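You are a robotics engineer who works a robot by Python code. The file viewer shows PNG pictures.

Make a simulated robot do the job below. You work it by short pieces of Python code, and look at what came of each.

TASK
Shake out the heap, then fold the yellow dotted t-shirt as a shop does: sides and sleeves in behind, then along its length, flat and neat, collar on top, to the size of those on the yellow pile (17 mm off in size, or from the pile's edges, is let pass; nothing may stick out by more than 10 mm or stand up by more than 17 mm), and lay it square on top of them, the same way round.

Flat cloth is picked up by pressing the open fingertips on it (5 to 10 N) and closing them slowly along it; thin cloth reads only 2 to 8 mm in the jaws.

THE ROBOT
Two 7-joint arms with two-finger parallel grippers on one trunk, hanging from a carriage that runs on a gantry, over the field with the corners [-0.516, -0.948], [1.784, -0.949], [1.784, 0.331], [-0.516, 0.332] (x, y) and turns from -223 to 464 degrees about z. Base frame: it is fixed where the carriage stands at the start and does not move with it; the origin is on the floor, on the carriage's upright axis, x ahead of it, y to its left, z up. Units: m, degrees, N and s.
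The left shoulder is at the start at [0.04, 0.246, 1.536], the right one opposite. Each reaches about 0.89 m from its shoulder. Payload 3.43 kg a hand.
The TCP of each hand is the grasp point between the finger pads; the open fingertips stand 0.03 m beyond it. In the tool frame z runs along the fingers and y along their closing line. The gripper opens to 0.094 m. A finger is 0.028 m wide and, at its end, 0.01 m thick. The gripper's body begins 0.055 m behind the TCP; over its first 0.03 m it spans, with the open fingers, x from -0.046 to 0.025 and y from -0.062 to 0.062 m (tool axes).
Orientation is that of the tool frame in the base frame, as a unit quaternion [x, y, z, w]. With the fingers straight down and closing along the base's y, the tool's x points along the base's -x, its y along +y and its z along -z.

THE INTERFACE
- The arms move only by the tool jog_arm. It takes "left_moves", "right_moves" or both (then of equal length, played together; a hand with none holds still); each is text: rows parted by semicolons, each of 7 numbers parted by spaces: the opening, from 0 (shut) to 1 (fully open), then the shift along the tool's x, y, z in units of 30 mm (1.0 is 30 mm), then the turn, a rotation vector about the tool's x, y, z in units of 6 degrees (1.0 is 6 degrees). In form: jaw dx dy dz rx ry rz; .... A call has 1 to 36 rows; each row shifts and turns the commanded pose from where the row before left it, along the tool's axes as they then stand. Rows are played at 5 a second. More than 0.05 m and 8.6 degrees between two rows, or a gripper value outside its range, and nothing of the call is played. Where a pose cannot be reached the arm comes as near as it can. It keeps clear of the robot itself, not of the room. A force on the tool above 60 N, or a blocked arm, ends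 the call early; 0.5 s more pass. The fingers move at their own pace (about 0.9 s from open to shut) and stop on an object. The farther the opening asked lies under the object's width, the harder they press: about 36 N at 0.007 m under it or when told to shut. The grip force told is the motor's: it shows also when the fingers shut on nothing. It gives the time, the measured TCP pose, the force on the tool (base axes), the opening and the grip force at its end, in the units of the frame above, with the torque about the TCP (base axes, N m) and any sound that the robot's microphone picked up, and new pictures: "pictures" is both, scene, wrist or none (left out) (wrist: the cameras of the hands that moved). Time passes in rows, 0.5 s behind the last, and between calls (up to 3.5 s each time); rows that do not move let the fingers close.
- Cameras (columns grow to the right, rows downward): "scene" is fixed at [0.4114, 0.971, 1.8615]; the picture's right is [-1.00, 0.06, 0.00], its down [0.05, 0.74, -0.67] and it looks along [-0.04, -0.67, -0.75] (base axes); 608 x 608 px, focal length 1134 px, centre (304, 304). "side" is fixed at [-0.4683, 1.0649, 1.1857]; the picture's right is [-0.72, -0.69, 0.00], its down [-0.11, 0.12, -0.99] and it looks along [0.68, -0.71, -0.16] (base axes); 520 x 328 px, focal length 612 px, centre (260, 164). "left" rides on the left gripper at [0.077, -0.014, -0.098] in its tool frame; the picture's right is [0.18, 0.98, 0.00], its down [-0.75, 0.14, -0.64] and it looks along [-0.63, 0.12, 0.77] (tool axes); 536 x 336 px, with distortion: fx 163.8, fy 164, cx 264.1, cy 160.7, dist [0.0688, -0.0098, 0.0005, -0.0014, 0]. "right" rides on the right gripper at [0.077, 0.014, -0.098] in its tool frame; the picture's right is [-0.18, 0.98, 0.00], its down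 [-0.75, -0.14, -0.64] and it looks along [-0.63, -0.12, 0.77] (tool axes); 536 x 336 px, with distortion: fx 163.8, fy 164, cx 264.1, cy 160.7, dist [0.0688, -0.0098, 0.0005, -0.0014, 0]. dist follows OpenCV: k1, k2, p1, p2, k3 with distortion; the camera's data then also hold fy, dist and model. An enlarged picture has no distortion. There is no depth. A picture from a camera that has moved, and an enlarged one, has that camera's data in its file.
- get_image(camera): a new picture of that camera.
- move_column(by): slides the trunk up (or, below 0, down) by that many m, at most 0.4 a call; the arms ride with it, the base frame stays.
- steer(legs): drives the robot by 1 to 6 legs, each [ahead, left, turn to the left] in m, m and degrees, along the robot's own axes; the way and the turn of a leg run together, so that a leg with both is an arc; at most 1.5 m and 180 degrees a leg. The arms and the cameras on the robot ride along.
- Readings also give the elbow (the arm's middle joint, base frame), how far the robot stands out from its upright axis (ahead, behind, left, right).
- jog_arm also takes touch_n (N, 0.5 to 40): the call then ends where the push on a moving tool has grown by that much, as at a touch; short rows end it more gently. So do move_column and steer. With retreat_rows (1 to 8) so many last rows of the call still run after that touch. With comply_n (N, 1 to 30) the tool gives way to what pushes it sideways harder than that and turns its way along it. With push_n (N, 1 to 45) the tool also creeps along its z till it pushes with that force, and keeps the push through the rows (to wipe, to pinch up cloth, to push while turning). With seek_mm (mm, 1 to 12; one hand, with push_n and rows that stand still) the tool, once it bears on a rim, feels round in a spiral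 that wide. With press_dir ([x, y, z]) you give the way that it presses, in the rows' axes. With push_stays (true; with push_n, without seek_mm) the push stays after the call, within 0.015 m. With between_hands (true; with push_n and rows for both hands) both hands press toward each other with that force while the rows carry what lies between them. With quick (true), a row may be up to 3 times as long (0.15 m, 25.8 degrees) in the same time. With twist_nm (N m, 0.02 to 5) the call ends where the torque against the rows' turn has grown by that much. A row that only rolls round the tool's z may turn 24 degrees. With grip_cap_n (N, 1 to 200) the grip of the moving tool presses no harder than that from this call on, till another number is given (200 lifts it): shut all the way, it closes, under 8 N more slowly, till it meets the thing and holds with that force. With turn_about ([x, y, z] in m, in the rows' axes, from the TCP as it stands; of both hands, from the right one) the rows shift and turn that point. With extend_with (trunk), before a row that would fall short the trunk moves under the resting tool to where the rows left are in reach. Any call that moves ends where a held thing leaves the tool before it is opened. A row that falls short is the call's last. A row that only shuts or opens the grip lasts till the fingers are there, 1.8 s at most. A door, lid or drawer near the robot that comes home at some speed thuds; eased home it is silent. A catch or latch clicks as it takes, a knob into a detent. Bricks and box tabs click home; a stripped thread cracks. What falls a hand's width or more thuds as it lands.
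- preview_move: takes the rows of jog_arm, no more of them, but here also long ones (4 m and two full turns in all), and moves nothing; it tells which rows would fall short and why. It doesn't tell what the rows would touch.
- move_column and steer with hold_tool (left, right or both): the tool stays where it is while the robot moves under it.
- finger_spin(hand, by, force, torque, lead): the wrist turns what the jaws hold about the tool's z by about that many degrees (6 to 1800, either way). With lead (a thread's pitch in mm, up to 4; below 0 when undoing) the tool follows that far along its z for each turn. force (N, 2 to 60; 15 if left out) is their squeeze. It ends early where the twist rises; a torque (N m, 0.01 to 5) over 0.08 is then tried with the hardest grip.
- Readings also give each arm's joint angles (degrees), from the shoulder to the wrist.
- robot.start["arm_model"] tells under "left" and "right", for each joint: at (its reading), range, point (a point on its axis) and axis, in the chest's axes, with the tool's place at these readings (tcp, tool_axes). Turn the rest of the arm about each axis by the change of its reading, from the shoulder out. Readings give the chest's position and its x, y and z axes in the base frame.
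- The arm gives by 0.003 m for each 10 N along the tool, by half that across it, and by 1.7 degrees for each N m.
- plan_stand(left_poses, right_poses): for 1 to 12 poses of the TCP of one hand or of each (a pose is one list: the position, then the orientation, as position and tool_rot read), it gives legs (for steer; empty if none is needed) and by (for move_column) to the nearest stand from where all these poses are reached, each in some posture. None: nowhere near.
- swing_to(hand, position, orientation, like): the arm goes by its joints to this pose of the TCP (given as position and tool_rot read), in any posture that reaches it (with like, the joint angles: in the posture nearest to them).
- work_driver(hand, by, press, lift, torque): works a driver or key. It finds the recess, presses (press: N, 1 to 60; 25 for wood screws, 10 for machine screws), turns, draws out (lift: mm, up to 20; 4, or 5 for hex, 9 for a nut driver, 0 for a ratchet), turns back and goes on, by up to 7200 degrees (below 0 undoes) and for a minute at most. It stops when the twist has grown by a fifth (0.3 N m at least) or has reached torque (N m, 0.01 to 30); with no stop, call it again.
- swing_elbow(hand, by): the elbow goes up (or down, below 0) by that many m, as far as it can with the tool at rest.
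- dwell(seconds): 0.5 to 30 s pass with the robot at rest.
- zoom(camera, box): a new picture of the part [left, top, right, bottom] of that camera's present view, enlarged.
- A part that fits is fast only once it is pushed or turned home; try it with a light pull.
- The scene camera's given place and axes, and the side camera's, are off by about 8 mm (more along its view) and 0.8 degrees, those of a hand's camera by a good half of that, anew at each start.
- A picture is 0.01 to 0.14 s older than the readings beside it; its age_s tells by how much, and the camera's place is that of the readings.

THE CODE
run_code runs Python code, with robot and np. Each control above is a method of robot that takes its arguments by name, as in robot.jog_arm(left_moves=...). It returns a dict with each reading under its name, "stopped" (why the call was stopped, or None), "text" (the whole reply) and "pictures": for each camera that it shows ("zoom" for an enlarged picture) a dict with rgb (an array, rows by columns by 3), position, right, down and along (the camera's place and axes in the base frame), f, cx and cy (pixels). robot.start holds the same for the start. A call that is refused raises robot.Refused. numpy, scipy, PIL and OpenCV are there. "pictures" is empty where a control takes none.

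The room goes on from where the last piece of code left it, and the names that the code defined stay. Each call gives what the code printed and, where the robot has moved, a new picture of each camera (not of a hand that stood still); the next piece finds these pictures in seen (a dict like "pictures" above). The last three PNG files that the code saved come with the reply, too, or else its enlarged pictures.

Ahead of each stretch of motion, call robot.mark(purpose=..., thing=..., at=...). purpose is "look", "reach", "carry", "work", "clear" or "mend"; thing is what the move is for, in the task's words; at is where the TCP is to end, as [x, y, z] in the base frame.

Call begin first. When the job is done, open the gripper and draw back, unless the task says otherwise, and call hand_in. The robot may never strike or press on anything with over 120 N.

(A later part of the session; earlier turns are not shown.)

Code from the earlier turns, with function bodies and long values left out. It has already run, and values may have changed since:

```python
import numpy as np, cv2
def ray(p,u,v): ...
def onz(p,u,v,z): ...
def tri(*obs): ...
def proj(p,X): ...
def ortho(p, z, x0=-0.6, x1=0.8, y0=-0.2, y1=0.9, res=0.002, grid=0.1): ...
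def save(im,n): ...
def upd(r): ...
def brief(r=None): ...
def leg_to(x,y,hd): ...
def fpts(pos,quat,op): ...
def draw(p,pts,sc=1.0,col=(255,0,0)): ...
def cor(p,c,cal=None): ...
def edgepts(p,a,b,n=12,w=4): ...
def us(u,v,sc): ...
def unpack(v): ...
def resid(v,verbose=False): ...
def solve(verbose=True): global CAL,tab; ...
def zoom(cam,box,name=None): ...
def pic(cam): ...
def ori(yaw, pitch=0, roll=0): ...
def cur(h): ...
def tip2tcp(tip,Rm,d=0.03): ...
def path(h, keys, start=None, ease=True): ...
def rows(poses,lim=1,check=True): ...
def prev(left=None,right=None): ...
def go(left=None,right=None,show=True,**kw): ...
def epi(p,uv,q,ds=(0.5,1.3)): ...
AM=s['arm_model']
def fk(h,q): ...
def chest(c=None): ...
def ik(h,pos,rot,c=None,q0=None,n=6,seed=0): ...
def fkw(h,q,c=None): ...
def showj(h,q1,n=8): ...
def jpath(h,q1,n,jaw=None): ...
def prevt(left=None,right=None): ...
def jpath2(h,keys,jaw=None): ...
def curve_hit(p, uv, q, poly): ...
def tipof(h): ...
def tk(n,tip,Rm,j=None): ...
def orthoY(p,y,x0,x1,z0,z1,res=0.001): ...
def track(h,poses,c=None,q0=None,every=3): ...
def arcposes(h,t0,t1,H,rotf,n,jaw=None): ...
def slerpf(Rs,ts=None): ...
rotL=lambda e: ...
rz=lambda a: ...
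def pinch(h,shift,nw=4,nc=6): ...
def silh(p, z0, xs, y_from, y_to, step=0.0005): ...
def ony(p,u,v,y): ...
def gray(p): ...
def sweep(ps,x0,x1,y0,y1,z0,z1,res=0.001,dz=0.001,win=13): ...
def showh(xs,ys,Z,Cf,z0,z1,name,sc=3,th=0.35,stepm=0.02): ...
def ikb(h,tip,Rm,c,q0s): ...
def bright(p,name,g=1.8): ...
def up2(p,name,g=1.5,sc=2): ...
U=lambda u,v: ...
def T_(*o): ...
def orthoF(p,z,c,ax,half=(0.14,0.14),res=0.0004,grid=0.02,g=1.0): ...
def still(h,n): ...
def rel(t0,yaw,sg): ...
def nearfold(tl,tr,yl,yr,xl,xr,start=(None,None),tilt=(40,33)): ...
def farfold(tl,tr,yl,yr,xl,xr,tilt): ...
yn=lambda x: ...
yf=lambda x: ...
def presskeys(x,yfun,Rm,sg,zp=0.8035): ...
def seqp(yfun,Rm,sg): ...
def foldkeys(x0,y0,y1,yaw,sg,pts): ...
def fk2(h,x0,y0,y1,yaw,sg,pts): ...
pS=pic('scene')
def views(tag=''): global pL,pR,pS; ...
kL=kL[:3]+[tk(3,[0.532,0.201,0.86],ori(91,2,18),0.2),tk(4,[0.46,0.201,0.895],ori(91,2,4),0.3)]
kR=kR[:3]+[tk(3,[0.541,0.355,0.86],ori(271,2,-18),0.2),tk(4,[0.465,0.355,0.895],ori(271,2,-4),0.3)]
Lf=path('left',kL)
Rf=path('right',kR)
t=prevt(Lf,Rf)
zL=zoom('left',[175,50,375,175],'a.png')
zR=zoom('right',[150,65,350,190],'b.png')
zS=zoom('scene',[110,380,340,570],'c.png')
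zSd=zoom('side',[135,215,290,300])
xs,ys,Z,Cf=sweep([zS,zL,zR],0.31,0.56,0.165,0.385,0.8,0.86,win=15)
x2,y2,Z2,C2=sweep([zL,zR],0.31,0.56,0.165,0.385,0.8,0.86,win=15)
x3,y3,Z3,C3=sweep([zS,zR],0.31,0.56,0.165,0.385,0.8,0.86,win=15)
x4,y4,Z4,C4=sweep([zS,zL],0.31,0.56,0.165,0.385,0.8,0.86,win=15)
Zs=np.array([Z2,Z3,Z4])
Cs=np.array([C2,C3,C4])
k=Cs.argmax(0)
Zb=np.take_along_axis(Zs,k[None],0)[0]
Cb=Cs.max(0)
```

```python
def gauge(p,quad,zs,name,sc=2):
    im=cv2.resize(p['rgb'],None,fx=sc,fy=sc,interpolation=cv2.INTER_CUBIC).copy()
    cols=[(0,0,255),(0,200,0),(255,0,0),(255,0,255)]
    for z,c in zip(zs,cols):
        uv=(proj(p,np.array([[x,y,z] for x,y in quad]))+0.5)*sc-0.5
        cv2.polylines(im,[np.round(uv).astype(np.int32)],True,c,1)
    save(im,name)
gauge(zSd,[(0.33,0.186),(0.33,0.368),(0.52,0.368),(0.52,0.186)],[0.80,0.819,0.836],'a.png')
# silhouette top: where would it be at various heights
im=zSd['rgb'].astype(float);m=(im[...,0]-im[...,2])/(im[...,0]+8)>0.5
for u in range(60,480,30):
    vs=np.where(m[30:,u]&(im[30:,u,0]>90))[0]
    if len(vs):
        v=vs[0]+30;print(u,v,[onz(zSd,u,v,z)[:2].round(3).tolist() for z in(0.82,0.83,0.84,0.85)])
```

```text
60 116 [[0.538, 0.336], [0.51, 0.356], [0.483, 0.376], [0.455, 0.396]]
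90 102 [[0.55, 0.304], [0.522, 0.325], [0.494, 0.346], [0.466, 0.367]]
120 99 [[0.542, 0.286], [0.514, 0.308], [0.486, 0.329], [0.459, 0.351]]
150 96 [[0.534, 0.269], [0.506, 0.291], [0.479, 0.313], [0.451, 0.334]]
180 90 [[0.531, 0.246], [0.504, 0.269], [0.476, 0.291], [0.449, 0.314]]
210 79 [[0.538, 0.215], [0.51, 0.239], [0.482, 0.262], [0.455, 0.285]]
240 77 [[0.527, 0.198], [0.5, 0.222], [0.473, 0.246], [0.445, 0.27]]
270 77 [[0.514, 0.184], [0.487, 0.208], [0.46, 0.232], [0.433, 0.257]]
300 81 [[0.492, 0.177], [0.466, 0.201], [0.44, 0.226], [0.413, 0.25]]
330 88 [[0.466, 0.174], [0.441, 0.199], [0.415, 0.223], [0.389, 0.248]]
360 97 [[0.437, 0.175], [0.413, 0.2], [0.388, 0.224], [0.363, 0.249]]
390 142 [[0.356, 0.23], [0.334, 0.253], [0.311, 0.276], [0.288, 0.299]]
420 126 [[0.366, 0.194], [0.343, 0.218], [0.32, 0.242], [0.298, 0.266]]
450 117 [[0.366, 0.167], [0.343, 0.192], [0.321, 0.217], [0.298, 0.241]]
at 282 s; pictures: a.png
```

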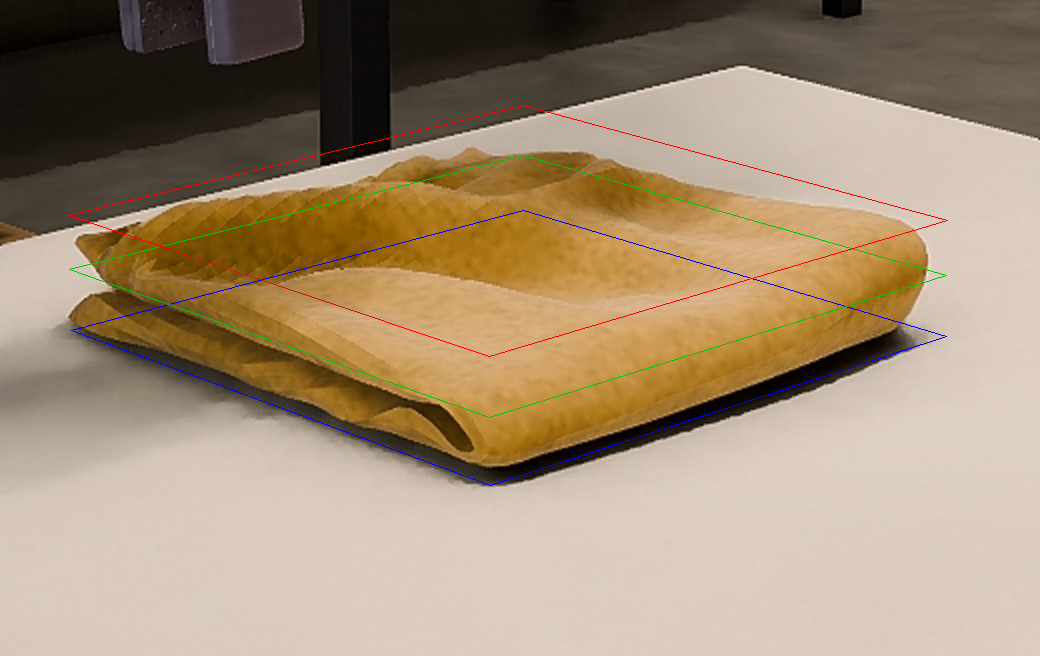

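```python
RLp=ori(91,8,0);RRp=ori(271,8,0)
def prs(x,y,Rm,zp=0.808,zu=0.845,n0=4,j=0.2): return [tk(n0,[x,y,zu],Rm,j),tk(3,[x,y,zp],Rm,j),tk(1,[x,y,zp],Rm,j),tk(2,[x,y,zu],Rm,j)]
kL=prs(0.348,0.200,RLp,n0=6,zu=0.848)+prs(0.347,0.246,RLp,n0=2,zu=0.848)
kR=prs(0.347,0.308,RRp,n0=6,zu=0.848)+prs(0.349,0.354,RRp,n0=2,zu=0.848)
Lf=path('left',kL);Rf=path('right',kR)
t=prevt(Lf,Rf);print(t[:400],len(Lf))
if t.startswith('every'):
    robot.mark(purpose='work',thing='press the length fold of the t-shirt flat',at=[0.347,0.242,0.838])
    r=go(Lf,Rf)
    zSd=zoom('side',[135,215,290,300]);gauge(zSd,[(0.33,0.186),(0.33,0.368),(0.52,0.368),(0.52,0.186)],[0.80,0.819,0.836],'a.png');views()
    save(ortho(pS,0.815,0.28,0.62,0.12,0.42,0.0005,0.02),'c.png')
```

```text
every row is in reach 21
stopped None t 286.8
left [0.3465, 0.2416, 0.8785] [0.713, -0.698, -0.052, -0.048] F [-0.3, -0.4, -0.1] open 0.0178 0.0 q [-10.2, -4.6, -20.2, 102.2, -22.0, -91.0, -46.4]
right [0.349, 0.3581, 0.8774] [0.7, 0.711, -0.049, 0.048] F [-0.4, 0.1, -0.8] open 0.0185 0.0 q [-12.1, -8.1, -8.3, 103.9, -36.6, -92.8, -49.4]
base [0.6837, 0.2695, 178.5] chest [0.6857, 0.2691, 1.4047]
["left joints allow a turn about the tool's z of: [130.0, -300.0]", "right joints allow a turn about the tool's z of: [300.0, -50.0]", 'stops so far: 1']
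at 287 s; pictures: scene, right, left, side, a.png, b.png, c.png
```

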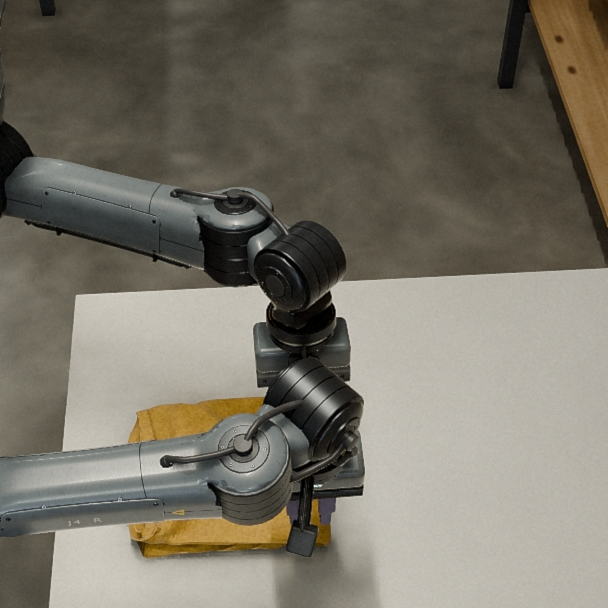

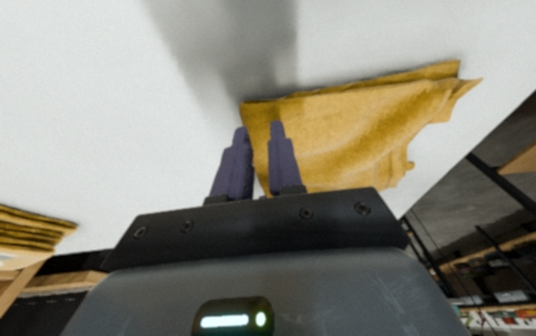

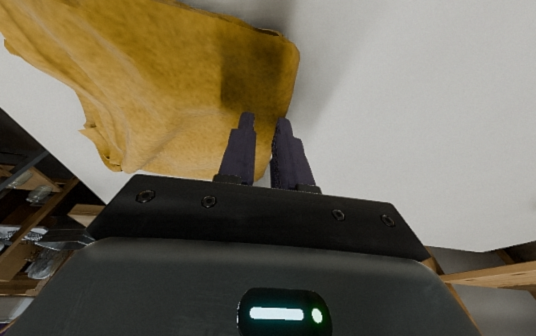

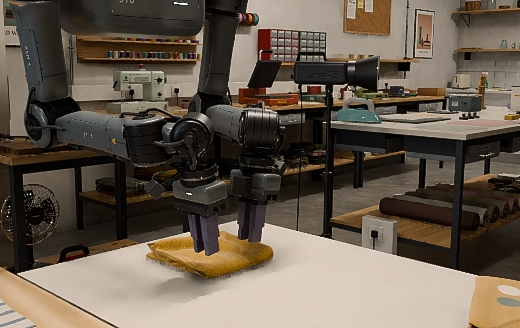

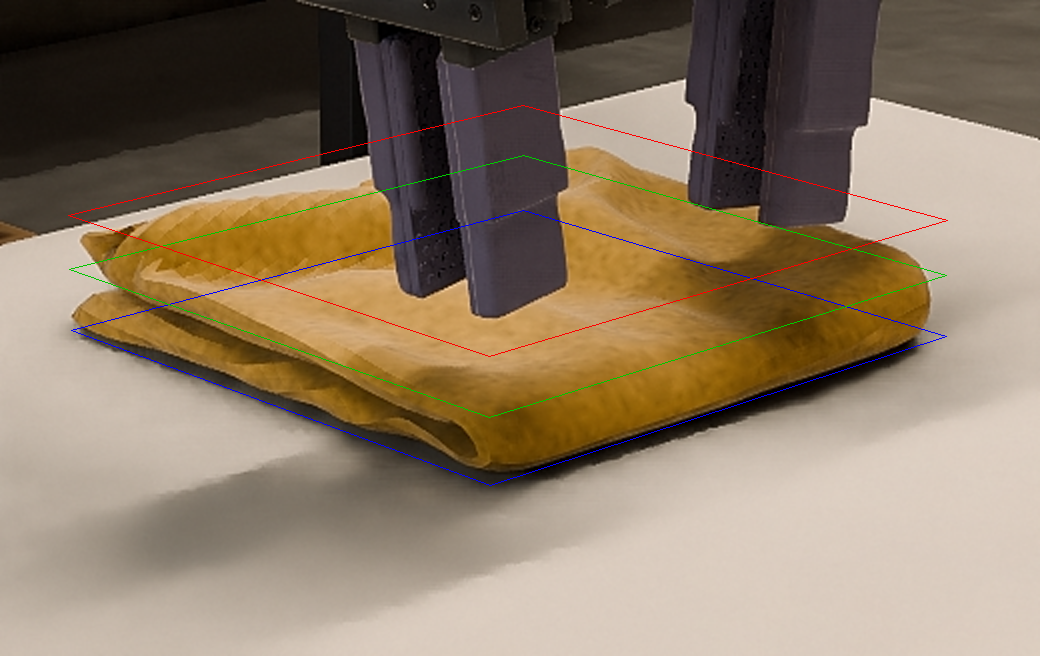

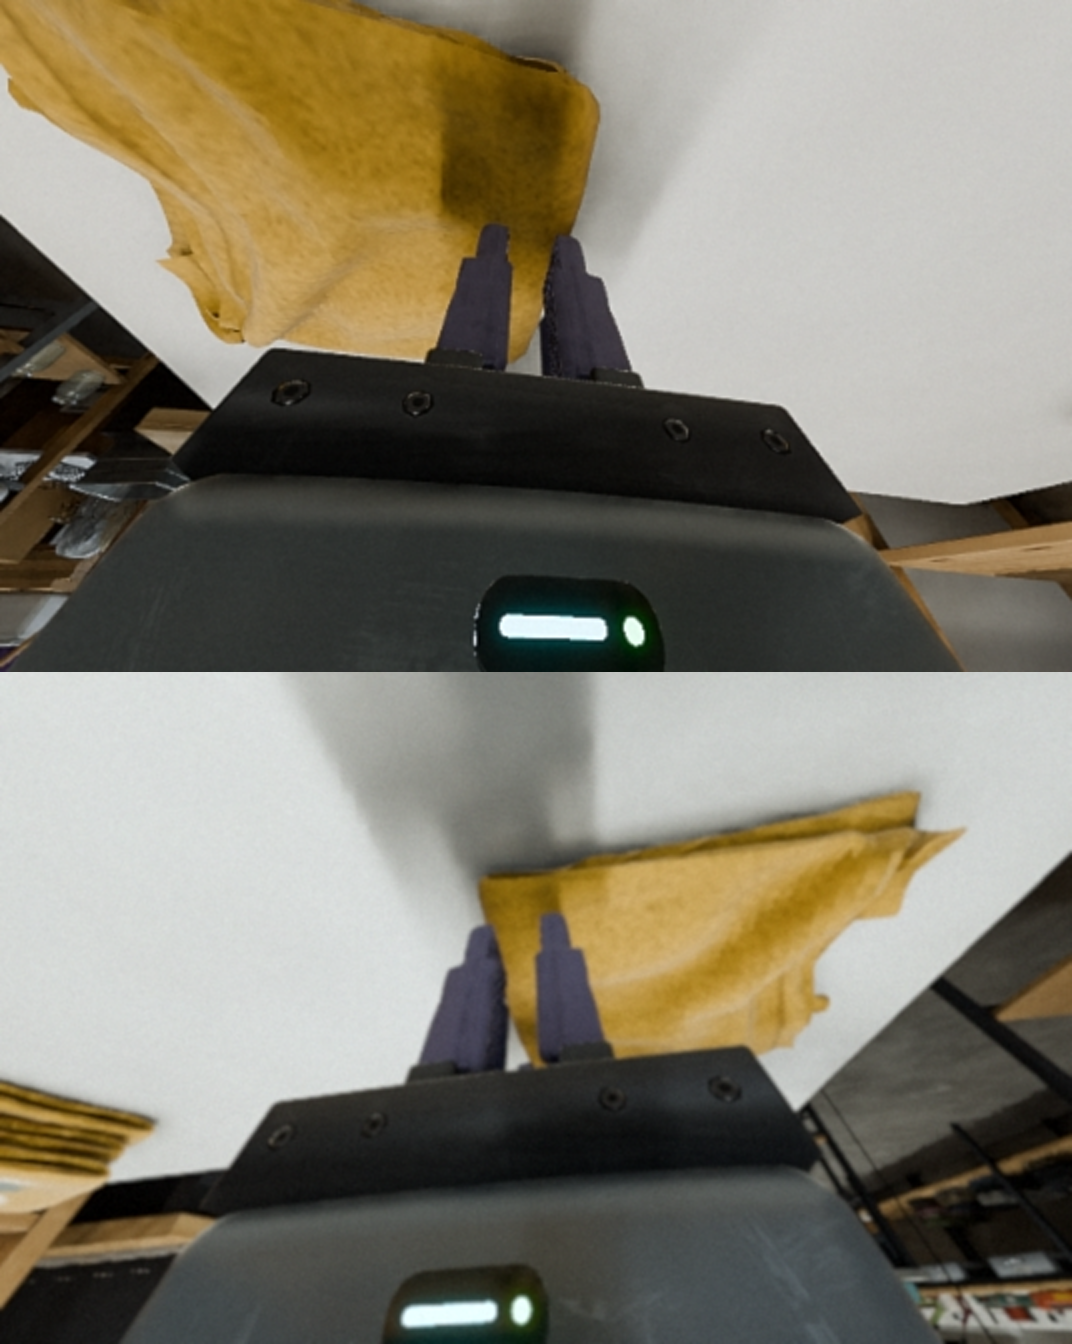

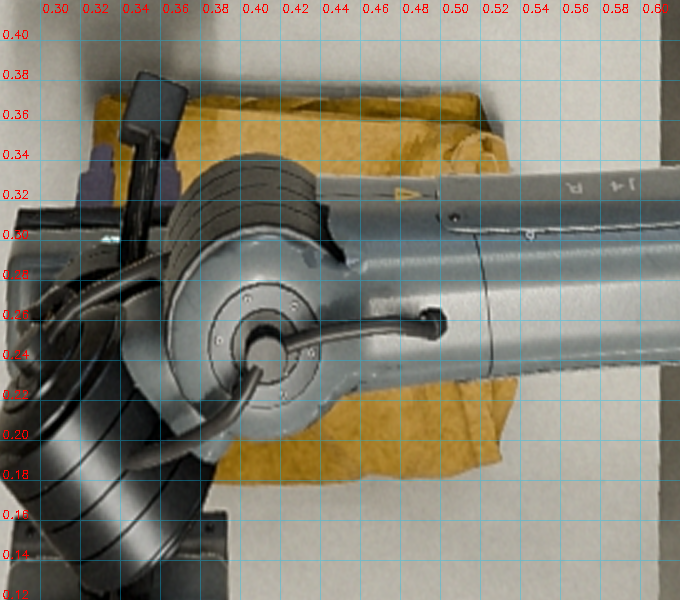

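```python
kL=[tk(5,[0.435,0.230,0.850],RLp,0.28),tk(3,[0.435,0.230,0.810],RLp,0.28),tk(8,[0.435,0.230,0.810],RLp,0.28),tk(4,[0.445,0.225,0.86],RLp,0.35)]
kR=[tk(5,[0.425,0.338,0.850],RRp,0.2),tk(3,[0.432,0.338,0.824],RRp,0.2),tk(8,[0.540,0.338,0.823],ori(271,8,-10),0.2),tk(4,[0.548,0.345,0.86],ori(271,6,-10),0.35)]
Lf=path('left',kL);Rf=path('right',kR)
t=prevt(Lf,Rf);print(t[:400],len(Lf))
for bx,cz in[(0.684,1.405),(0.684,1.5),(0.684,1.58),(0.78,1.405),(0.78,1.5)]:
    print(bx,cz)
    for h,tp,Rm in[('left',[0.52,0.2,0.805],ori(91,4,10)),('right',[0.53,0.353,0.805],ori(271,4,-10)),('left',[0.42,0.2,1.08],ori(91,4,0)),('right',[0.43,0.353,1.08],ori(271,4,0))]:
        try: print('  ',h,ik(h,tip2tcp(tp,Rm),Rm,c=(bx,0.2695,178.5,cz),n=2))
        except Exception as e: print(e);break
```

```text
every row is in reach 21
0.684 1.405
   left {'q': array([ -6.,   2., -20.,  12.,  -0.,  -6.,  -7.]), 'ep': 176773.2, 'er': 117.6, 'margin': 9.7, 'elbow': array([  0.71,   0.52, 178.16])}
   right {'q': array([ -6.,   1., -12.,  12.,  -0.,  -6., -11.]), 'ep': 176773.3, 'er': 114.5, 'margin': 10.0, 'elbow': array([7.2000e-01, 2.0000e-02, 1.7816e+02])}
   left {'q': array([ -6.,   2., -20.,  12.,  -0.,  -6.,  -8.]), 'ep': 176497.9, 'er': 117.3, 'margin': 9.8, 'elbow': array([  0.71,   0.52, 178.16])}
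   right {'q': array([ -6.,   1., -11.,  11.,   0.,  -5., -10.]), 'ep': 176497.9, 'er': 111.4, 'margin': 9.2, 'elbow': array([7.3000e-01, 2.0000e-02, 1.7816e+02])}
0.684 1.5
   left {'q': array([ -6.,   2., -20.,  12.,  -0.,  -6.,  -7.]), 'ep': 176773.2, 'er': 117.7, 'margin': 9.7, 'elbow': array([  0.71,   0.52, 178.16])}
   right {'q': array([ -6.,   1., -12.,  12.,  -0.,  -6., -11.]), 'ep': 176773.3, 'er': 114.5, 'margin': 9.9, 'elbow': array([7.2000e-01, 2.0000e-02, 1.7816e+02])}
   left {'q': array([ -6.,   2., -20.,  12.,  -0.,  -6.,  -8.]), 'ep': 176497.9, 'er': 117.8, 'margin': 10.1, 'elbow': array([  0.71,   0.52, 178.16])}
   right {'q': array([ -6.,   1., -12.,  12.,  -0.,  -6., -11.]), 'ep': 176498.0, 'er': 113.4, 'margin': 9.7, 'elbow': array([7.2000e-01, 2.0000e-02, 1.7816e+02])}
0.684 1.58
   left {'q': array([ -6.,   2., -20.,  12.,  -0.,  -6.,  -8.]), 'ep': 176773.2, 'er': 117.8, 'margin': 9.8, 'elbow': array([  0.71,   0.52, 178.16])}
   right {'q': array([ -6.,   1., -12.,  12.,  -0.,  -6., -11.]), 'ep': 176773.3, 'er': 114.1, 'margin': 9.7, 'elbow': array([7.3000e-01, 2.0000e-02, 1.7816e+02])}
   left {'q': array([ -6.,   2., -20.,  12.,  -0.,  -6.,  -7.]), 'ep': 176497.9, 'er': 116.7, 'margin': 9.7, 'elbow': array([  0.71,   0.52, 178.16])}
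   right {'q': array([ -6.,   1., -12.,  12.,  -0.,  -6., -10.]), 'ep': 176498.0, 'er': 113.2, 'margin': 9.7, 'elbow': array([7.3000e-01, 2.0000e-02, 1.7816e+02])}
0.78 1.405
   left {'q': array([ -6.,   2., -20.,  12.,  -0.,  -6.,  -8.]), 'ep': 176773.3, 'er': 118.0, 'margin': 9.9, 'elbow': array([  0.81,   0.52, 178.16])}
   right {'q': array([ -6.,   1., -12.,  12.,  -0.,  -6., -11.]), 'ep': 176773.4, 'er': 114.5, 'margin': 9.9, 'elbow': array([8.2000e-01, 2.0000e-02, 1.7816e+02])}
   left {'q': array([ -6.,   2., -20.,  12.,  -0.,  -6.,  -8.]), 'ep': 176498.1, 'er': 118.0, 'margin': 10.1, 'elbow': array([  0.81,   0.52, 178.16])}
   right {'q': array([ -6.,   1., -12.,  12.,  -0.,  -6., -11.]), 'ep': 176498.2, 'er': 113.7, 'margin': 9.9, 'elbow': array([8.2000e-01, 2.0000e-02, 1.7816e+02])}
0.78 1.5
   left {'q': array([ -6.,   2., -20.,  12.,  -0.,  -6.,  -8.]), 'ep': 176773.4, 'er': 119.0, 'margin': 10.4, 'elbow': array([  0.81,   0.52, 178.16])}
   right {'q': array([ -6.,   1., -12.,  12.,  -0.,  -6., -10.]), 'ep': 176773.4, 'er': 113.7, 'margin': 9.6, 'elbow': array([8.2000e-01, 2.0000e-02, 1.7816e+02])}
   left {'q': array([ -6.,   2., -20.,  12.,  -0.,  -6.,  -8.]), 'ep': 176498.1, 'er': 117.8, 'margin': 10.1, 'elbow': array([  0.81,   0.52, 178.16])}
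   right {'q': array([ -6.,   1., -12.,  12.,  -0.,  -6., -11.]), 'ep': 176498.2, 'er': 113.8, 'margin': 9.9, 'elbow': array([8.2000e-01, 2.0000e-02, 1.7816e+02])}
at 287 s; pictures: scene, side
```

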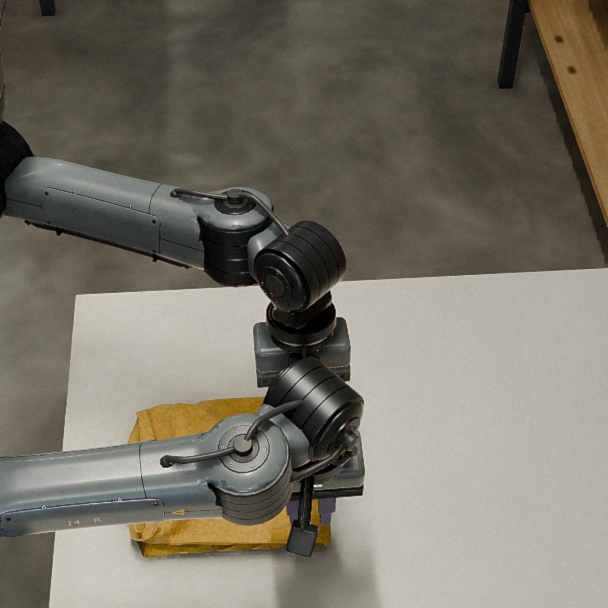

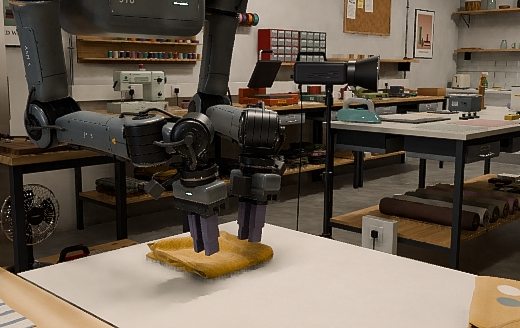

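```python
print([l for l in r['text'].split('\n') if 'trunk' in l or 'stands' in l])
print(AM['left']['range'])
for bx,cz in[(0.684,1.405),(0.684,1.5),(0.78,1.405)]:
    print(bx,cz)
    for h,tp,Rm in[('left',[0.52,0.2,0.805],ori(91,4,10)),('right',[0.53,0.353,0.805],ori(271,4,-10)),('left',[0.44,0.2,0.95],ori(91,4,0)),('right',[0.45,0.353,0.95],ori(271,4,0))]:
        print('  ',h,ik(h,tip2tcp(tp,Rm),Rm,c=(bx,0.2695,cz,178.5),n=2))
PCt=np.array([-0.192,0.222,0]);ax=np.array([np.cos(np.radians(113)),np.sin(np.radians(113)),0]);ay=np.array([ax[1],-ax[0],0])
def PP(a,b,z): return PCt+a*ax+b*ay+np.array([0,0,z])
for bx,by,hd,cz in[(0.2,0.1,160,1.55),(0.15,0.02,145,1.55),(0.1,-0.04,135,1.55),(0.2,0.15,178,1.55)]:
    print(bx,by,hd,cz)
    for a,z,t in[(-0.11,1.07,0),(0.0,0.98,12),(0.075,0.875,28),(0.11,0.875,26)]:
        for h,b,Rm in[('left',-0.076,ori(23,5,-t)),('right',0.076,ori(203,5,t))]:
            o=ik(h,tip2tcp(PP(a,b,z),Rm),Rm,c=(bx,by,cz,hd),n=2);print('  ',a,h,o['q'],o['ep'],o['margin'],o['elbow'],Rm.apply([0,0,1]).round(2))
```

```text
['trunk travel left (down, up): [-0.558, 0.223]', 'stands out: [0.39, 0.09, 0.31, 0.31]']
[[-66.0, 170.0], [-23.0, 147.0], [-147.0, 147.0], [2.0, 144.0], [-84.0, 84.0], [-115.0, 115.0], [-172.0, 172.0]]
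0.684 1.405
   left {'q': array([  4.,  38., -81., 116.,   4., -74.,  -7.]), 'ep': 0.0, 'er': 0.0, 'margin': 27.9, 'elbow': array([ 0.61, -0.16,  1.12])}
   right {'q': array([ -0.,  39., -79., 117.,   9., -72., -19.]), 'ep': 0.0, 'er': 0.0, 'margin': 27.1, 'elbow': array([0.65, 0.71, 1.12])}
   left {'q': array([ -18.,   13.,  -37.,  131.,    8., -107.,  -56.]), 'ep': 0.0, 'er': 0.0, 'margin': 8.0, 'elbow': array([ 0.71, -0.04,  1.08])}
   right {'q': array([ -18.,   14.,  -38.,  132.,    8., -107.,  -60.]), 'ep': 0.0, 'er': 0.0, 'margin': 8.0, 'elbow': array([0.73, 0.58, 1.08])}
0.684 1.5
   left {'q': array([ -7.,  29., -72.,  97.,  13., -60., -24.]), 'ep': 0.0, 'er': 0.0, 'margin': 47.4, 'elbow': array([ 0.66, -0.12,  1.19])}
   right {'q': array([ -7.,  31., -72.,  98.,  11., -59., -27.]), 'ep': 0.0, 'er': 0.0, 'margin': 46.5, 'elbow': array([0.68, 0.67, 1.2 ])}
   left {'q': array([-21.,  12., -35., 117.,   9., -91., -60.]), 'ep': 0.0, 'er': 0.0, 'margin': 23.7, 'elbow': array([ 0.73, -0.03,  1.18])}
   right {'q': array([-22.,  11., -33., 118.,   3., -91., -61.]), 'ep': 0.0, 'er': 0.0, 'margin': 23.8, 'elbow': array([0.76, 0.56, 1.18])}
0.78 1.405
   left {'q': array([  3.,  31., -57., 109., -39., -72.,  13.]), 'ep': 0.0, 'er': 0.0, 'margin': 35.4, 'elbow': array([ 0.7 , -0.12,  1.1 ])}
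   right {'q': array([  4.,  32., -59., 109., -40., -70.,  11.]), 'ep': 0.0, 'er': 0.0, 'margin': 34.8, 'elbow': array([0.71, 0.67, 1.11])}
   left {'q': array([  -6.,    3.,  -29.,  119.,   10., -110.,  -67.]), 'ep': 0.0, 'er': 0.0, 'margin': 5.1, 'elbow': array([0.74, 0.02, 1.06])}
   right {'q': array([  -7.,    4.,  -30.,  119.,    9., -110.,  -71.]), 'ep': 0.0, 'er': 0.0, 'margin': 4.9, 'elbow': array([0.76, 0.52, 1.07])}
0.2 0.1 160 1.55
   -0.11 left [  -2.   -2.  -12.  109.    4. -110. -129.] 0.0 4.6 [ 0.07 -0.09  1.21] [ 0.08  0.03 -1.  ]
   -0.11 right [  -0.    5.  -55.  112.    7. -103.    5.] 0.0 12.3 [0.23 0.35 1.21] [-0.08 -0.03 -1.  ]
   0.0 left [  20.   -8.  -20.   66.   -8. -100. -109.] 0.0 15.1 [-0.03 -0.02  1.25] [ 0.16 -0.16 -0.97]
   0.0 right [ -6. -10. -24.  94.  36. -93. -57.] 0.0 13.1 [0.23 0.28 1.22] [ 0.   -0.22 -0.97]
   0.075 left [  43.  -19.  -25.   10.   -0.  -72. -109.] 51.1 3.8 [-0.1   0.08  1.34] [ 0.25 -0.4  -0.88]
   0.075 right [ 20.  -4.   9.  42. -57. -72.   3.] 0.0 19.1 [0.1  0.38 1.24] [ 0.11 -0.46 -0.88]
   0.11 left [  44.  -20.  -24.   10.   -0.  -69. -108.] 62.9 2.8 [-0.1   0.09  1.34] [ 0.24 -0.37 -0.9 ]
   0.11 right [ 24.  -1.   6.  37. -57. -68.   3.] 0.0 22.4 [0.09 0.4  1.25] [ 0.1  -0.43 -0.9 ]
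0.15 0.02 145 1.55
   -0.11 left [ -10.    1.  -15.  118.   10. -109. -116.] 0.0 5.8 [ 0.   -0.18  1.21] [ 0.08  0.03 -1.  ]
   -0.11 right [  -5.    8.  -52.  117.    6. -103.  -12.] 0.0 12.4 [0.28 0.26 1.21] [-0.08 -0.03 -1.  ]
   0.0 left [  13.   -6.  -20.   75.    8. -102. -110.] 0.0 12.6 [-0.08 -0.06  1.23] [ 0.16 -0.16 -0.97]
   0.0 right [ -2.  -9. -26.  91.  39. -96. -71.] 0.0 14.5 [0.21 0.2  1.22] [ 0.   -0.22 -0.97]
   0.075 left [  43.  -16.  -16.   10.   -0.  -74. -101.] 37.8 7.1 [-0.17  0.06  1.33] [ 0.25 -0.4  -0.88]
   0.075 right [ 30.  -4.   2.  26. -49. -72. -13.] 0.0 18.6 [0.08 0.34 1.27] [ 0.11 -0.46 -0.88]
   0.11 left [  44.  -17.  -16.   10.   -0.  -71. -100.] 49.5 6.5 [-0.17  0.07  1.34] [ 0.24 -0.37 -0.9 ]
   0.11 right [ 33.  -5.   6.  24. -36. -73. -27.] 0.0 18.1 [0.07 0.34 1.28] [ 0.1  -0.43 -0.9 ]
0.1 -0.04 135 1.55
   -0.11 left [ -14.    4.  -20.  121.   12. -108. -103.] 0.0 7.4 [-0.07 -0.23  1.21] [ 0.08  0.03 -1.  ]
   -0.11 right [  -9.    9.  -47.  120.    7. -103.  -27.] 0.0 12.5 [0.29 0.16 1.21] [-0.08 -0.03 -1.  ]
   0.0 left [  10.   -5.  -20.   79.   14. -103. -106.] 0.0 12.2 [-0.13 -0.09  1.22] [ 0.16 -0.16 -0.97]
   0.0 right [ -0.  -7. -25.  90.  37. -99. -80.] 0.0 15.7 [0.19 0.14 1.22] [ 0.   -0.22 -0.97]
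   0.075 left [ 43. -15. -11.  10.  -0. -75. -94.] 31.9 8.2 [-0.21  0.05  1.33] [ 0.25 -0.4  -0.88]
   0.075 right [ 33.  -8.   5.  22. -28. -78. -41.] 0.0 15.2 [0.07 0.28 1.29] [ 0.11 -0.46 -0.88]
   0.11 left [ 44. -15. -11.  10.  -0. -72. -94.] 43.4 8.0 [-0.21  0.06  1.34] [ 0.24 -0.37 -0.9 ]
   0.11 right [ 41. -10.  11.  11.  -0. -73. -68.] 1.5 8.8 [0.04 0.3  1.32] [ 0.1  -0.43 -0.9 ]
0.2 0.15 178 1.55
   -0.11 left [   5.   -6.  -20.   99.    0. -110. -135.] 0.0 5.2 [ 0.09 -0.05  1.22] [ 0.08  0.03 -1.  ]
   -0.11 right [  -3.    9.  -51.  116.    5. -103.   22.] 0.0 12.1 [0.17 0.43 1.21] [-0.08 -0.03 -1.  ]
   0.0 left [ 39. -15. -28.  34. -57. -86. -69.] 0.0 7.7 [-0.07  0.02  1.32] [ 0.16 -0.16 -0.97]
   0.0 right [-14.  -9. -18. 104.  45. -90. -55.] 0.0 14.2 [0.22 0.33 1.22] [ 0.   -0.22 -0.97]
   0.075 left [  38.  -23.  -40.   19.   -9.  -72. -106.] 69.1 0.0 [-0.05  0.06  1.32] [ 0.25 -0.4  -0.88]
   0.075 right [  5.  -7.  27.  64. -66. -76.  12.] 0.0 16.1 [0.11 0.37 1.22] [ 0.11 -0.46 -0.88]
   0.11 left [  37.  -23.  -40.   21.  -11.  -69. -103.] 81.8 0.0 [-0.05  0.06  1.32] [ 0.24 -0.37 -0.9 ]
   0.11 right [  7.  -5.  29.  62. -64. -77.   8.] 0.0 17.9 [0.1  0.38 1.22] [ 0.1  -0.43 -0.9 ]
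at 287 s; pictures: none, as the robot has not moved
```

```python
kL=[tk(5,[0.435,0.230,0.850],RLp,0.28),tk(3,[0.435,0.230,0.810],RLp,0.28),tk(8,[0.435,0.230,0.810],RLp,0.28),tk(2,[0.438,0.228,0.848],RLp,0.3),tk(4,[0.50,0.205,0.875],ori(91,5,8),0.5)]
kR=[tk(5,[0.425,0.338,0.850],RRp,0.2),tk(3,[0.432,0.338,0.824],RRp,0.2),tk(8,[0.540,0.338,0.823],ori(271,8,-10),0.2),tk(2,[0.550,0.340,0.845],ori(271,7,-10),0.25),tk(4,[0.535,0.352,0.875],ori(271,5,-10),0.5)]
Lf=path('left',kL);Rf=path('right',kR)
t=prevt(Lf,Rf);print(t[:400],len(Lf))
if t.startswith('every'):
    robot.mark(purpose='work',thing='flatten the sleeves and smooth the hem of the t-shirt',at=[0.54,0.355,0.905])
    r=go(Lf,Rf)
    zSd=zoom('side',[135,215,290,300]);gauge(zSd,[(0.33,0.186),(0.33,0.368),(0.52,0.368),(0.52,0.186)],[0.80,0.819,0.836],'a.png');views()
    save(ortho(pS,0.815,0.28,0.62,0.12,0.42,0.0005,0.02),'c.png')
```

```text
every row is in reach 23
stopped None t 291.7
left [0.5043, 0.2026, 0.9049] [0.713, -0.696, -0.08, 0.019] F [-0.1, 1.9, -1.2] open 0.0469 0.1 q [-14.8, 31.7, -52.4, 126.9, -15.2, -84.2, -13.0]
right [0.5401, 0.3552, 0.9049] [0.699, 0.709, -0.091, -0.027] F [0.1, 0.1, -0.3] open 0.0473 0.1 q [-1.6, 42.1, -78.2, 129.7, 13.9, -80.9, -24.4]
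base [0.6836, 0.2695, 178.5] chest [0.6858, 0.2691, 1.4048]
["left joints allow a turn about the tool's z of: [210.0, -250.0]", "right joints allow a turn about the tool's z of: [260.0, -230.0]", 'stops so far: 1']
at 292 s; pictures: scene, right, left, side, a.png, b.png, c.png
```

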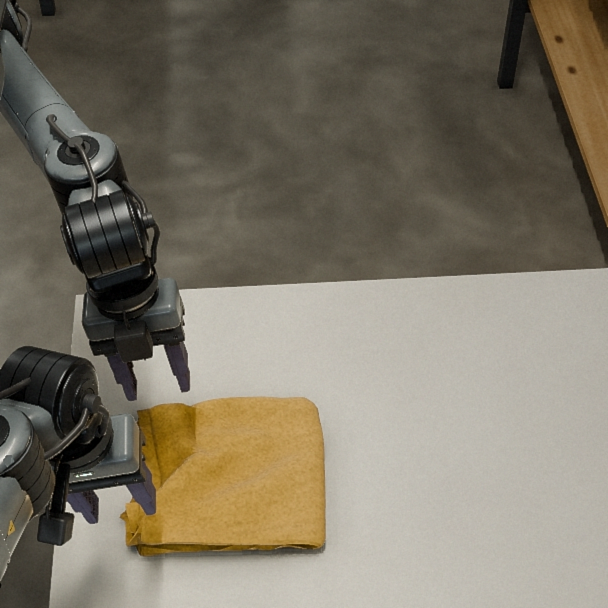

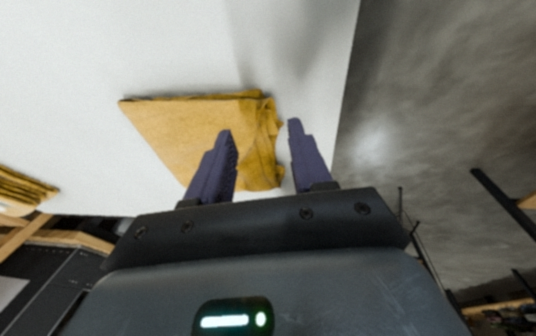

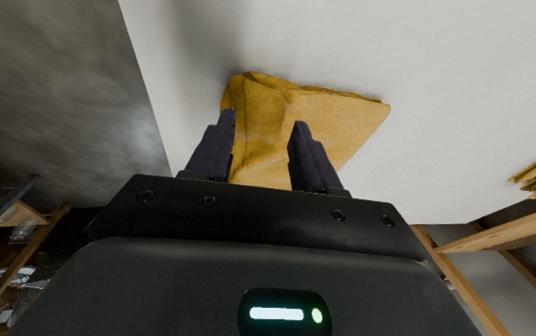

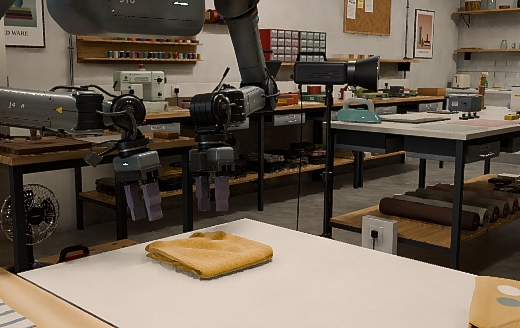

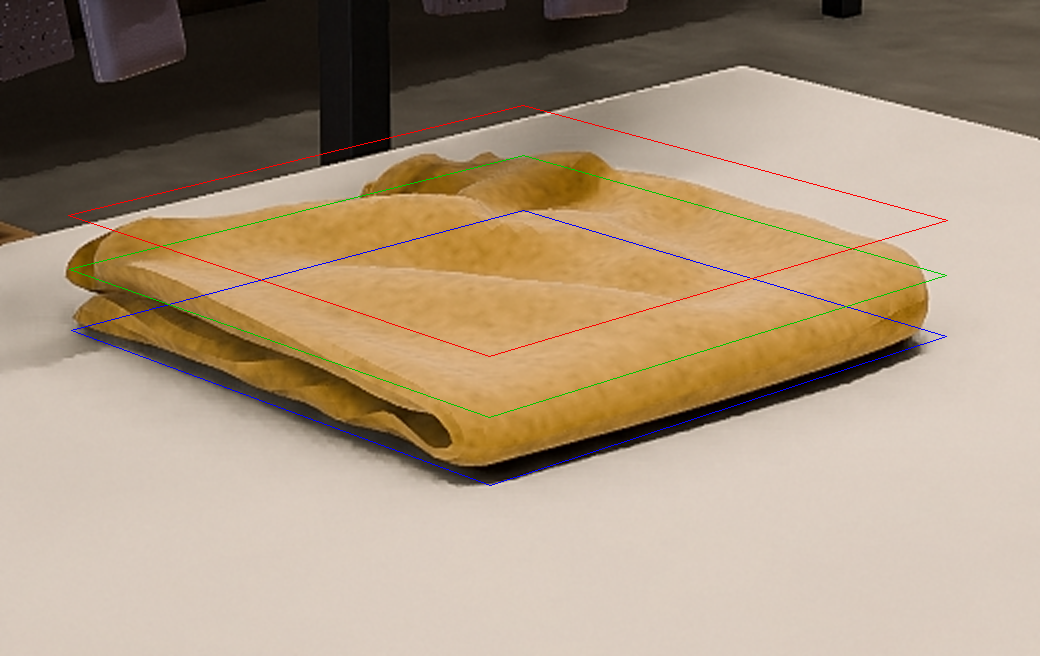

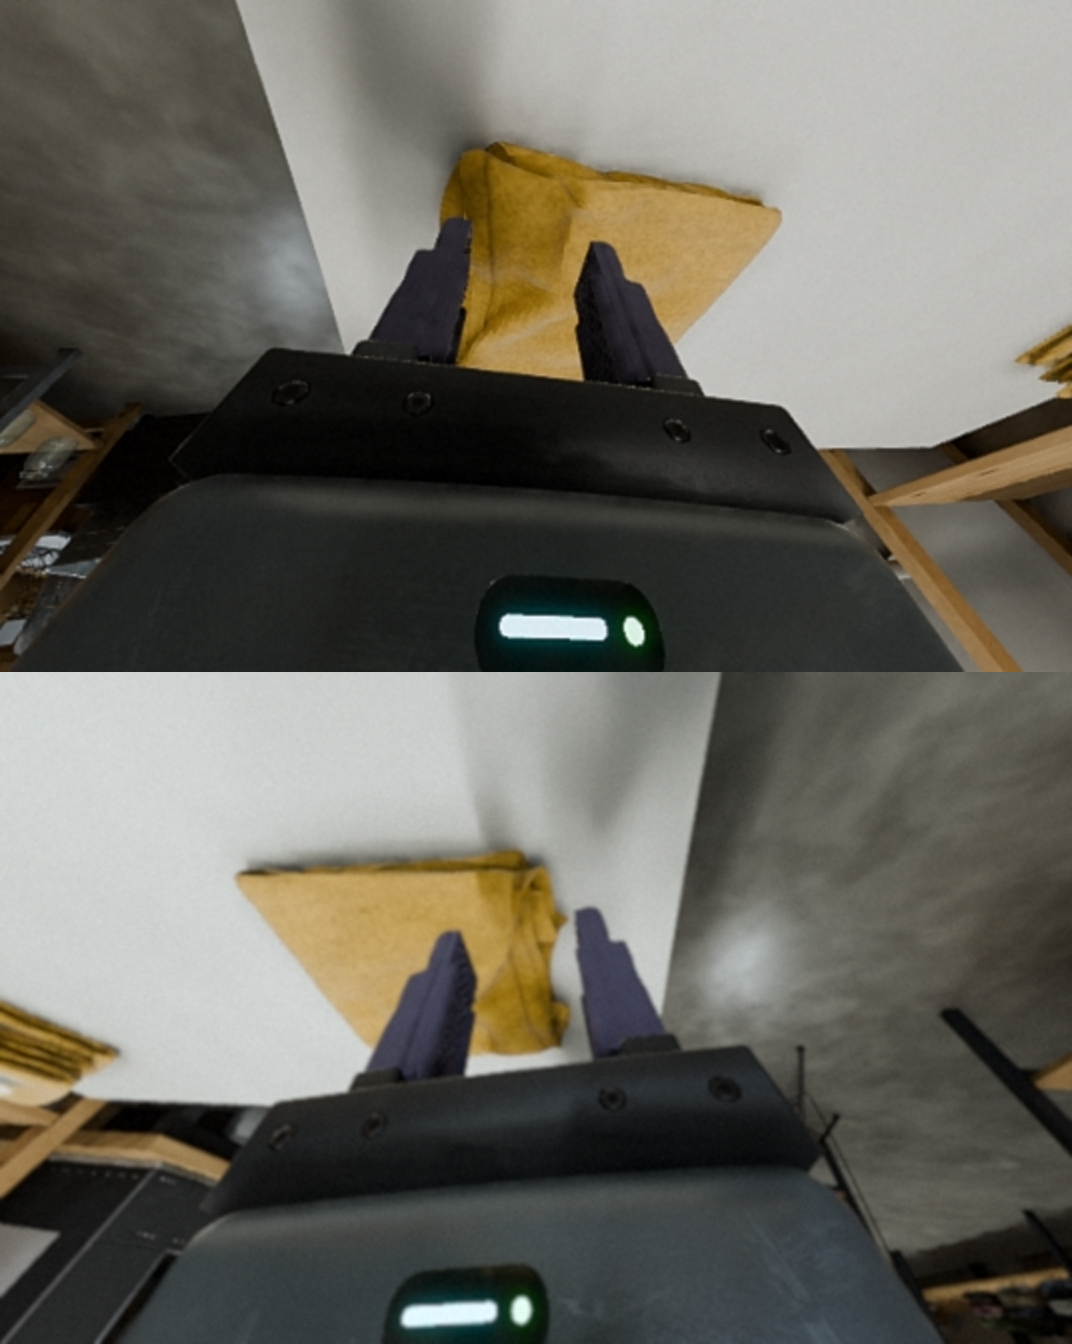

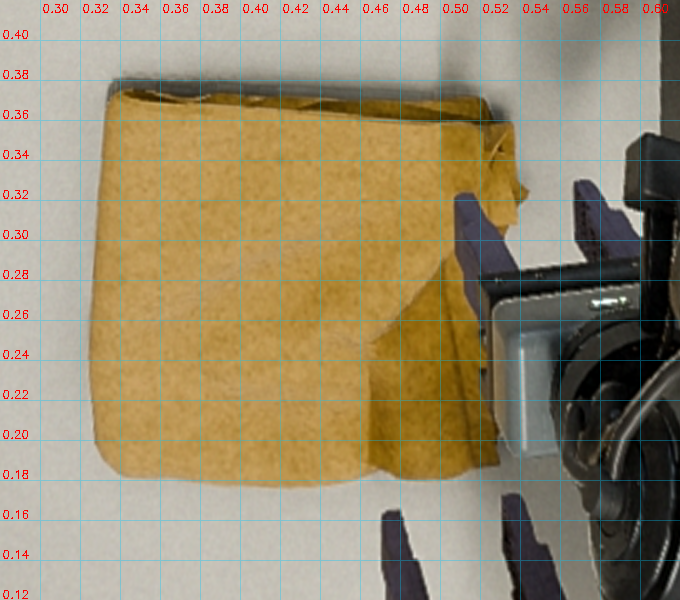

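```python
zL=zoom('left',[200,55,320,130]);zR=zoom('right',[205,75,305,200]);zS=zoom('scene',[110,385,335,570])
a=np.hstack([ortho(zL,0.806,0.45,0.57,0.16,0.26,0.00025,0.01),ortho(zL,0.822,0.45,0.57,0.16,0.26,0.00025,0.01)])
b=np.hstack([ortho(zR,0.806,0.45,0.57,0.29,0.39,0.00025,0.01),ortho(zR,0.825,0.45,0.57,0.29,0.39,0.00025,0.01)])
h_=min(a.shape[1],b.shape[1]);save(np.vstack([b[:,:h_],a[:,:h_]]),'a.png')
save(zS['rgb'],'b.png')
```

```text
at 292 s; pictures: a.png, b.png
```

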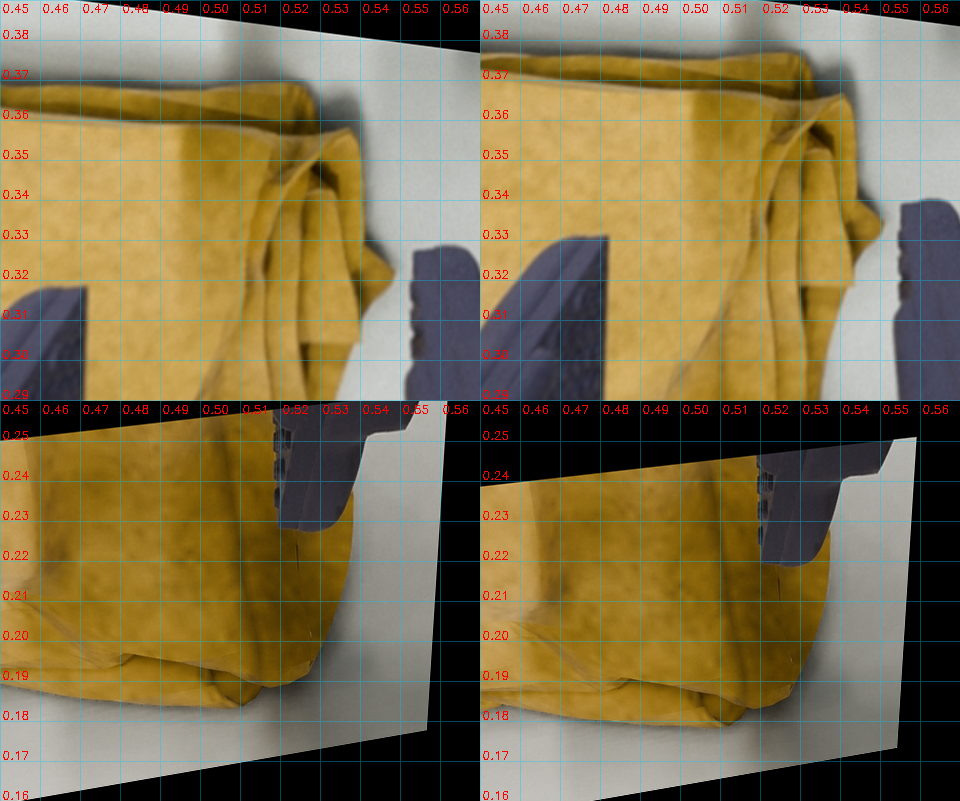

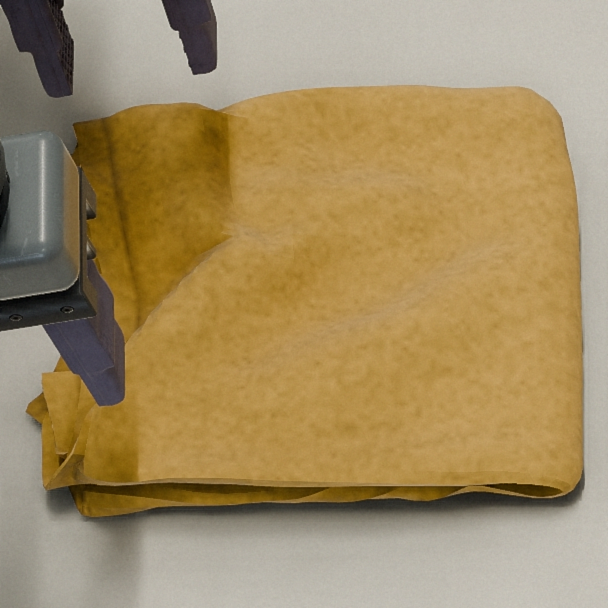

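```python
RL1=ori(88,2,7);RR1=ori(268,2,-7)
Ld=path('left',[tk(4,[0.519,0.201,0.838],RL1,0.57),tk(3,[0.519,0.201,0.811],RL1,0.57)])
Rd=path('right',[tk(4,[0.527,0.351,0.838],RR1,0.57),tk(3,[0.527,0.351,0.811],RR1,0.57)])
t=prevt(Ld,Rd);print(t[:300])
if t.startswith('every'):
    robot.mark(purpose='reach',thing='collar-end corners of the folded t-shirt',at=tip2tcp([0.519,0.201,0.811],RL1).round(3).tolist())
    r=go(Ld,Rd)
    print(tipof('left'),tipof('right'))
    z1=zoom('side',[115,215,265,290],'a.png')
    z2=zoom('left',[190,70,340,170],'b.png');z3=zoom('right',[190,70,340,170],'c.png')
```

```text
every row is in reach
stopped None t 293.5
left [0.5225, 0.2003, 0.8402] [-0.694, 0.717, 0.055, -0.032] F [-1.4, 0.0, -0.5] open 0.0522 0.2 q [-3.8, 34.6, -67.7, 116.1, -12.9, -78.0, -5.8]
right [0.5308, 0.3515, 0.8407] [0.719, 0.692, -0.057, -0.033] F [-2.3, 1.5, 1.0] open 0.0522 0.2 q [-8.3, 34.5, -69.0, 116.9, 12.2, -77.4, -28.2]
base [0.6837, 0.2695, 178.5] chest [0.6858, 0.2691, 1.4048]
["left joints allow a turn about the tool's z of: [280.0, -240.0]", "right joints allow a turn about the tool's z of: [190.0, -280.0]", 'stops so far: 1']
[0.51883233 0.20133385 0.81044299] [0.52697148 0.35055713 0.81096024]
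at 293 s; pictures: scene, right, left, side, a.png, b.png, c.png
```

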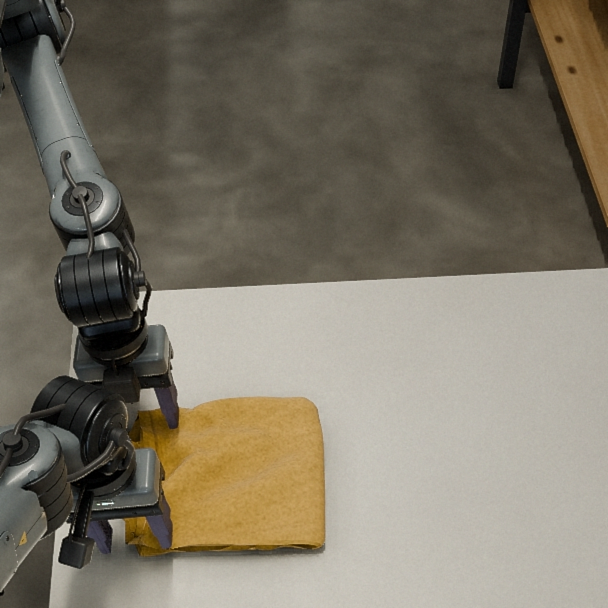

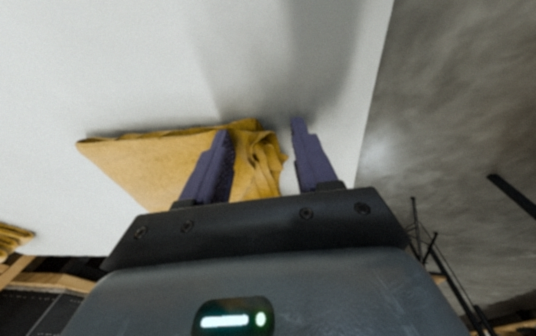

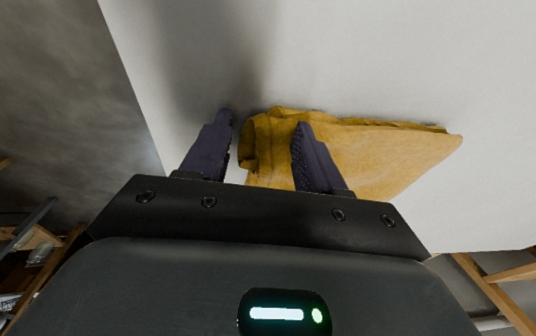

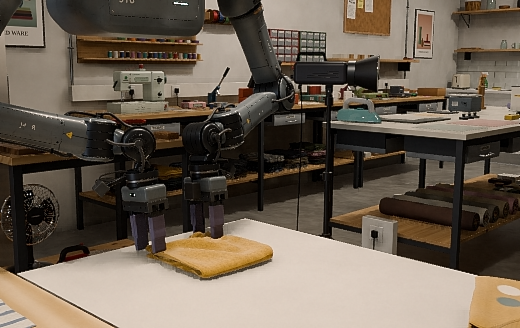

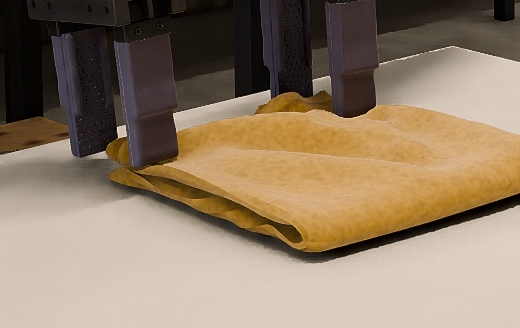

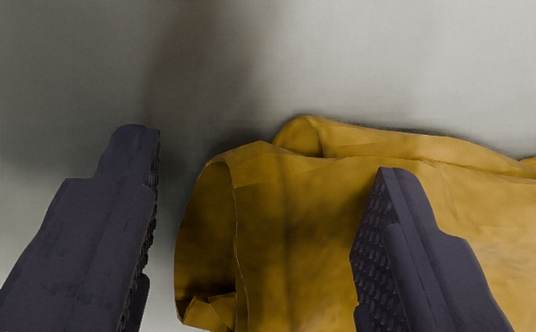

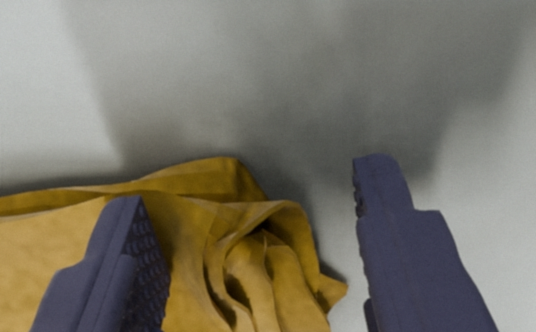

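```python
robot.mark(purpose='work',thing='pinch all layers at the collar-end corners',at=[0.498,0.20,0.833])
r=go(pinch('left',[-0.0235,0.0008,-0.002],nw=5,nc=8),pinch('right',[-0.0235,0.0008,-0.002],nw=5,nc=8),push_n=6)
print(tipof('left'),tipof('right'))
z1=zoom('side',[125,215,275,290],'a.png')
z2=zoom('left',[200,80,330,160],'b.png');z3=zoom('right',[195,85,325,165],'c.png')
```

```text
stopped None t 297.6
left [0.4993, 0.202, 0.8382] [-0.693, 0.718, 0.057, -0.029] F [1.4, 1.8, 5.6] open 0.0063 19.1 q [-6.9, 31.5, -59.7, 114.3, -17.7, -77.8, -8.5]
right [0.5072, 0.3517, 0.8362] [0.719, 0.692, -0.055, -0.032] F [0.6, 0.1, 5.7] open 0.0063 19.5 q [-12.0, 30.9, -60.0, 114.9, 6.8, -77.4, -31.2]
base [0.6837, 0.2695, 178.5] chest [0.6859, 0.2691, 1.4048]
["left joints allow a turn about the tool's z of: [280.0, -220.0]", "right joints allow a turn about the tool's z of: [180.0, -280.0]", 'stops so far: 1']
[0.49568012 0.20324991 0.80844543] [0.50349819 0.35079677 0.80644297]
at 298 s; pictures: scene, right, left, side, a.png, b.png, c.png
```

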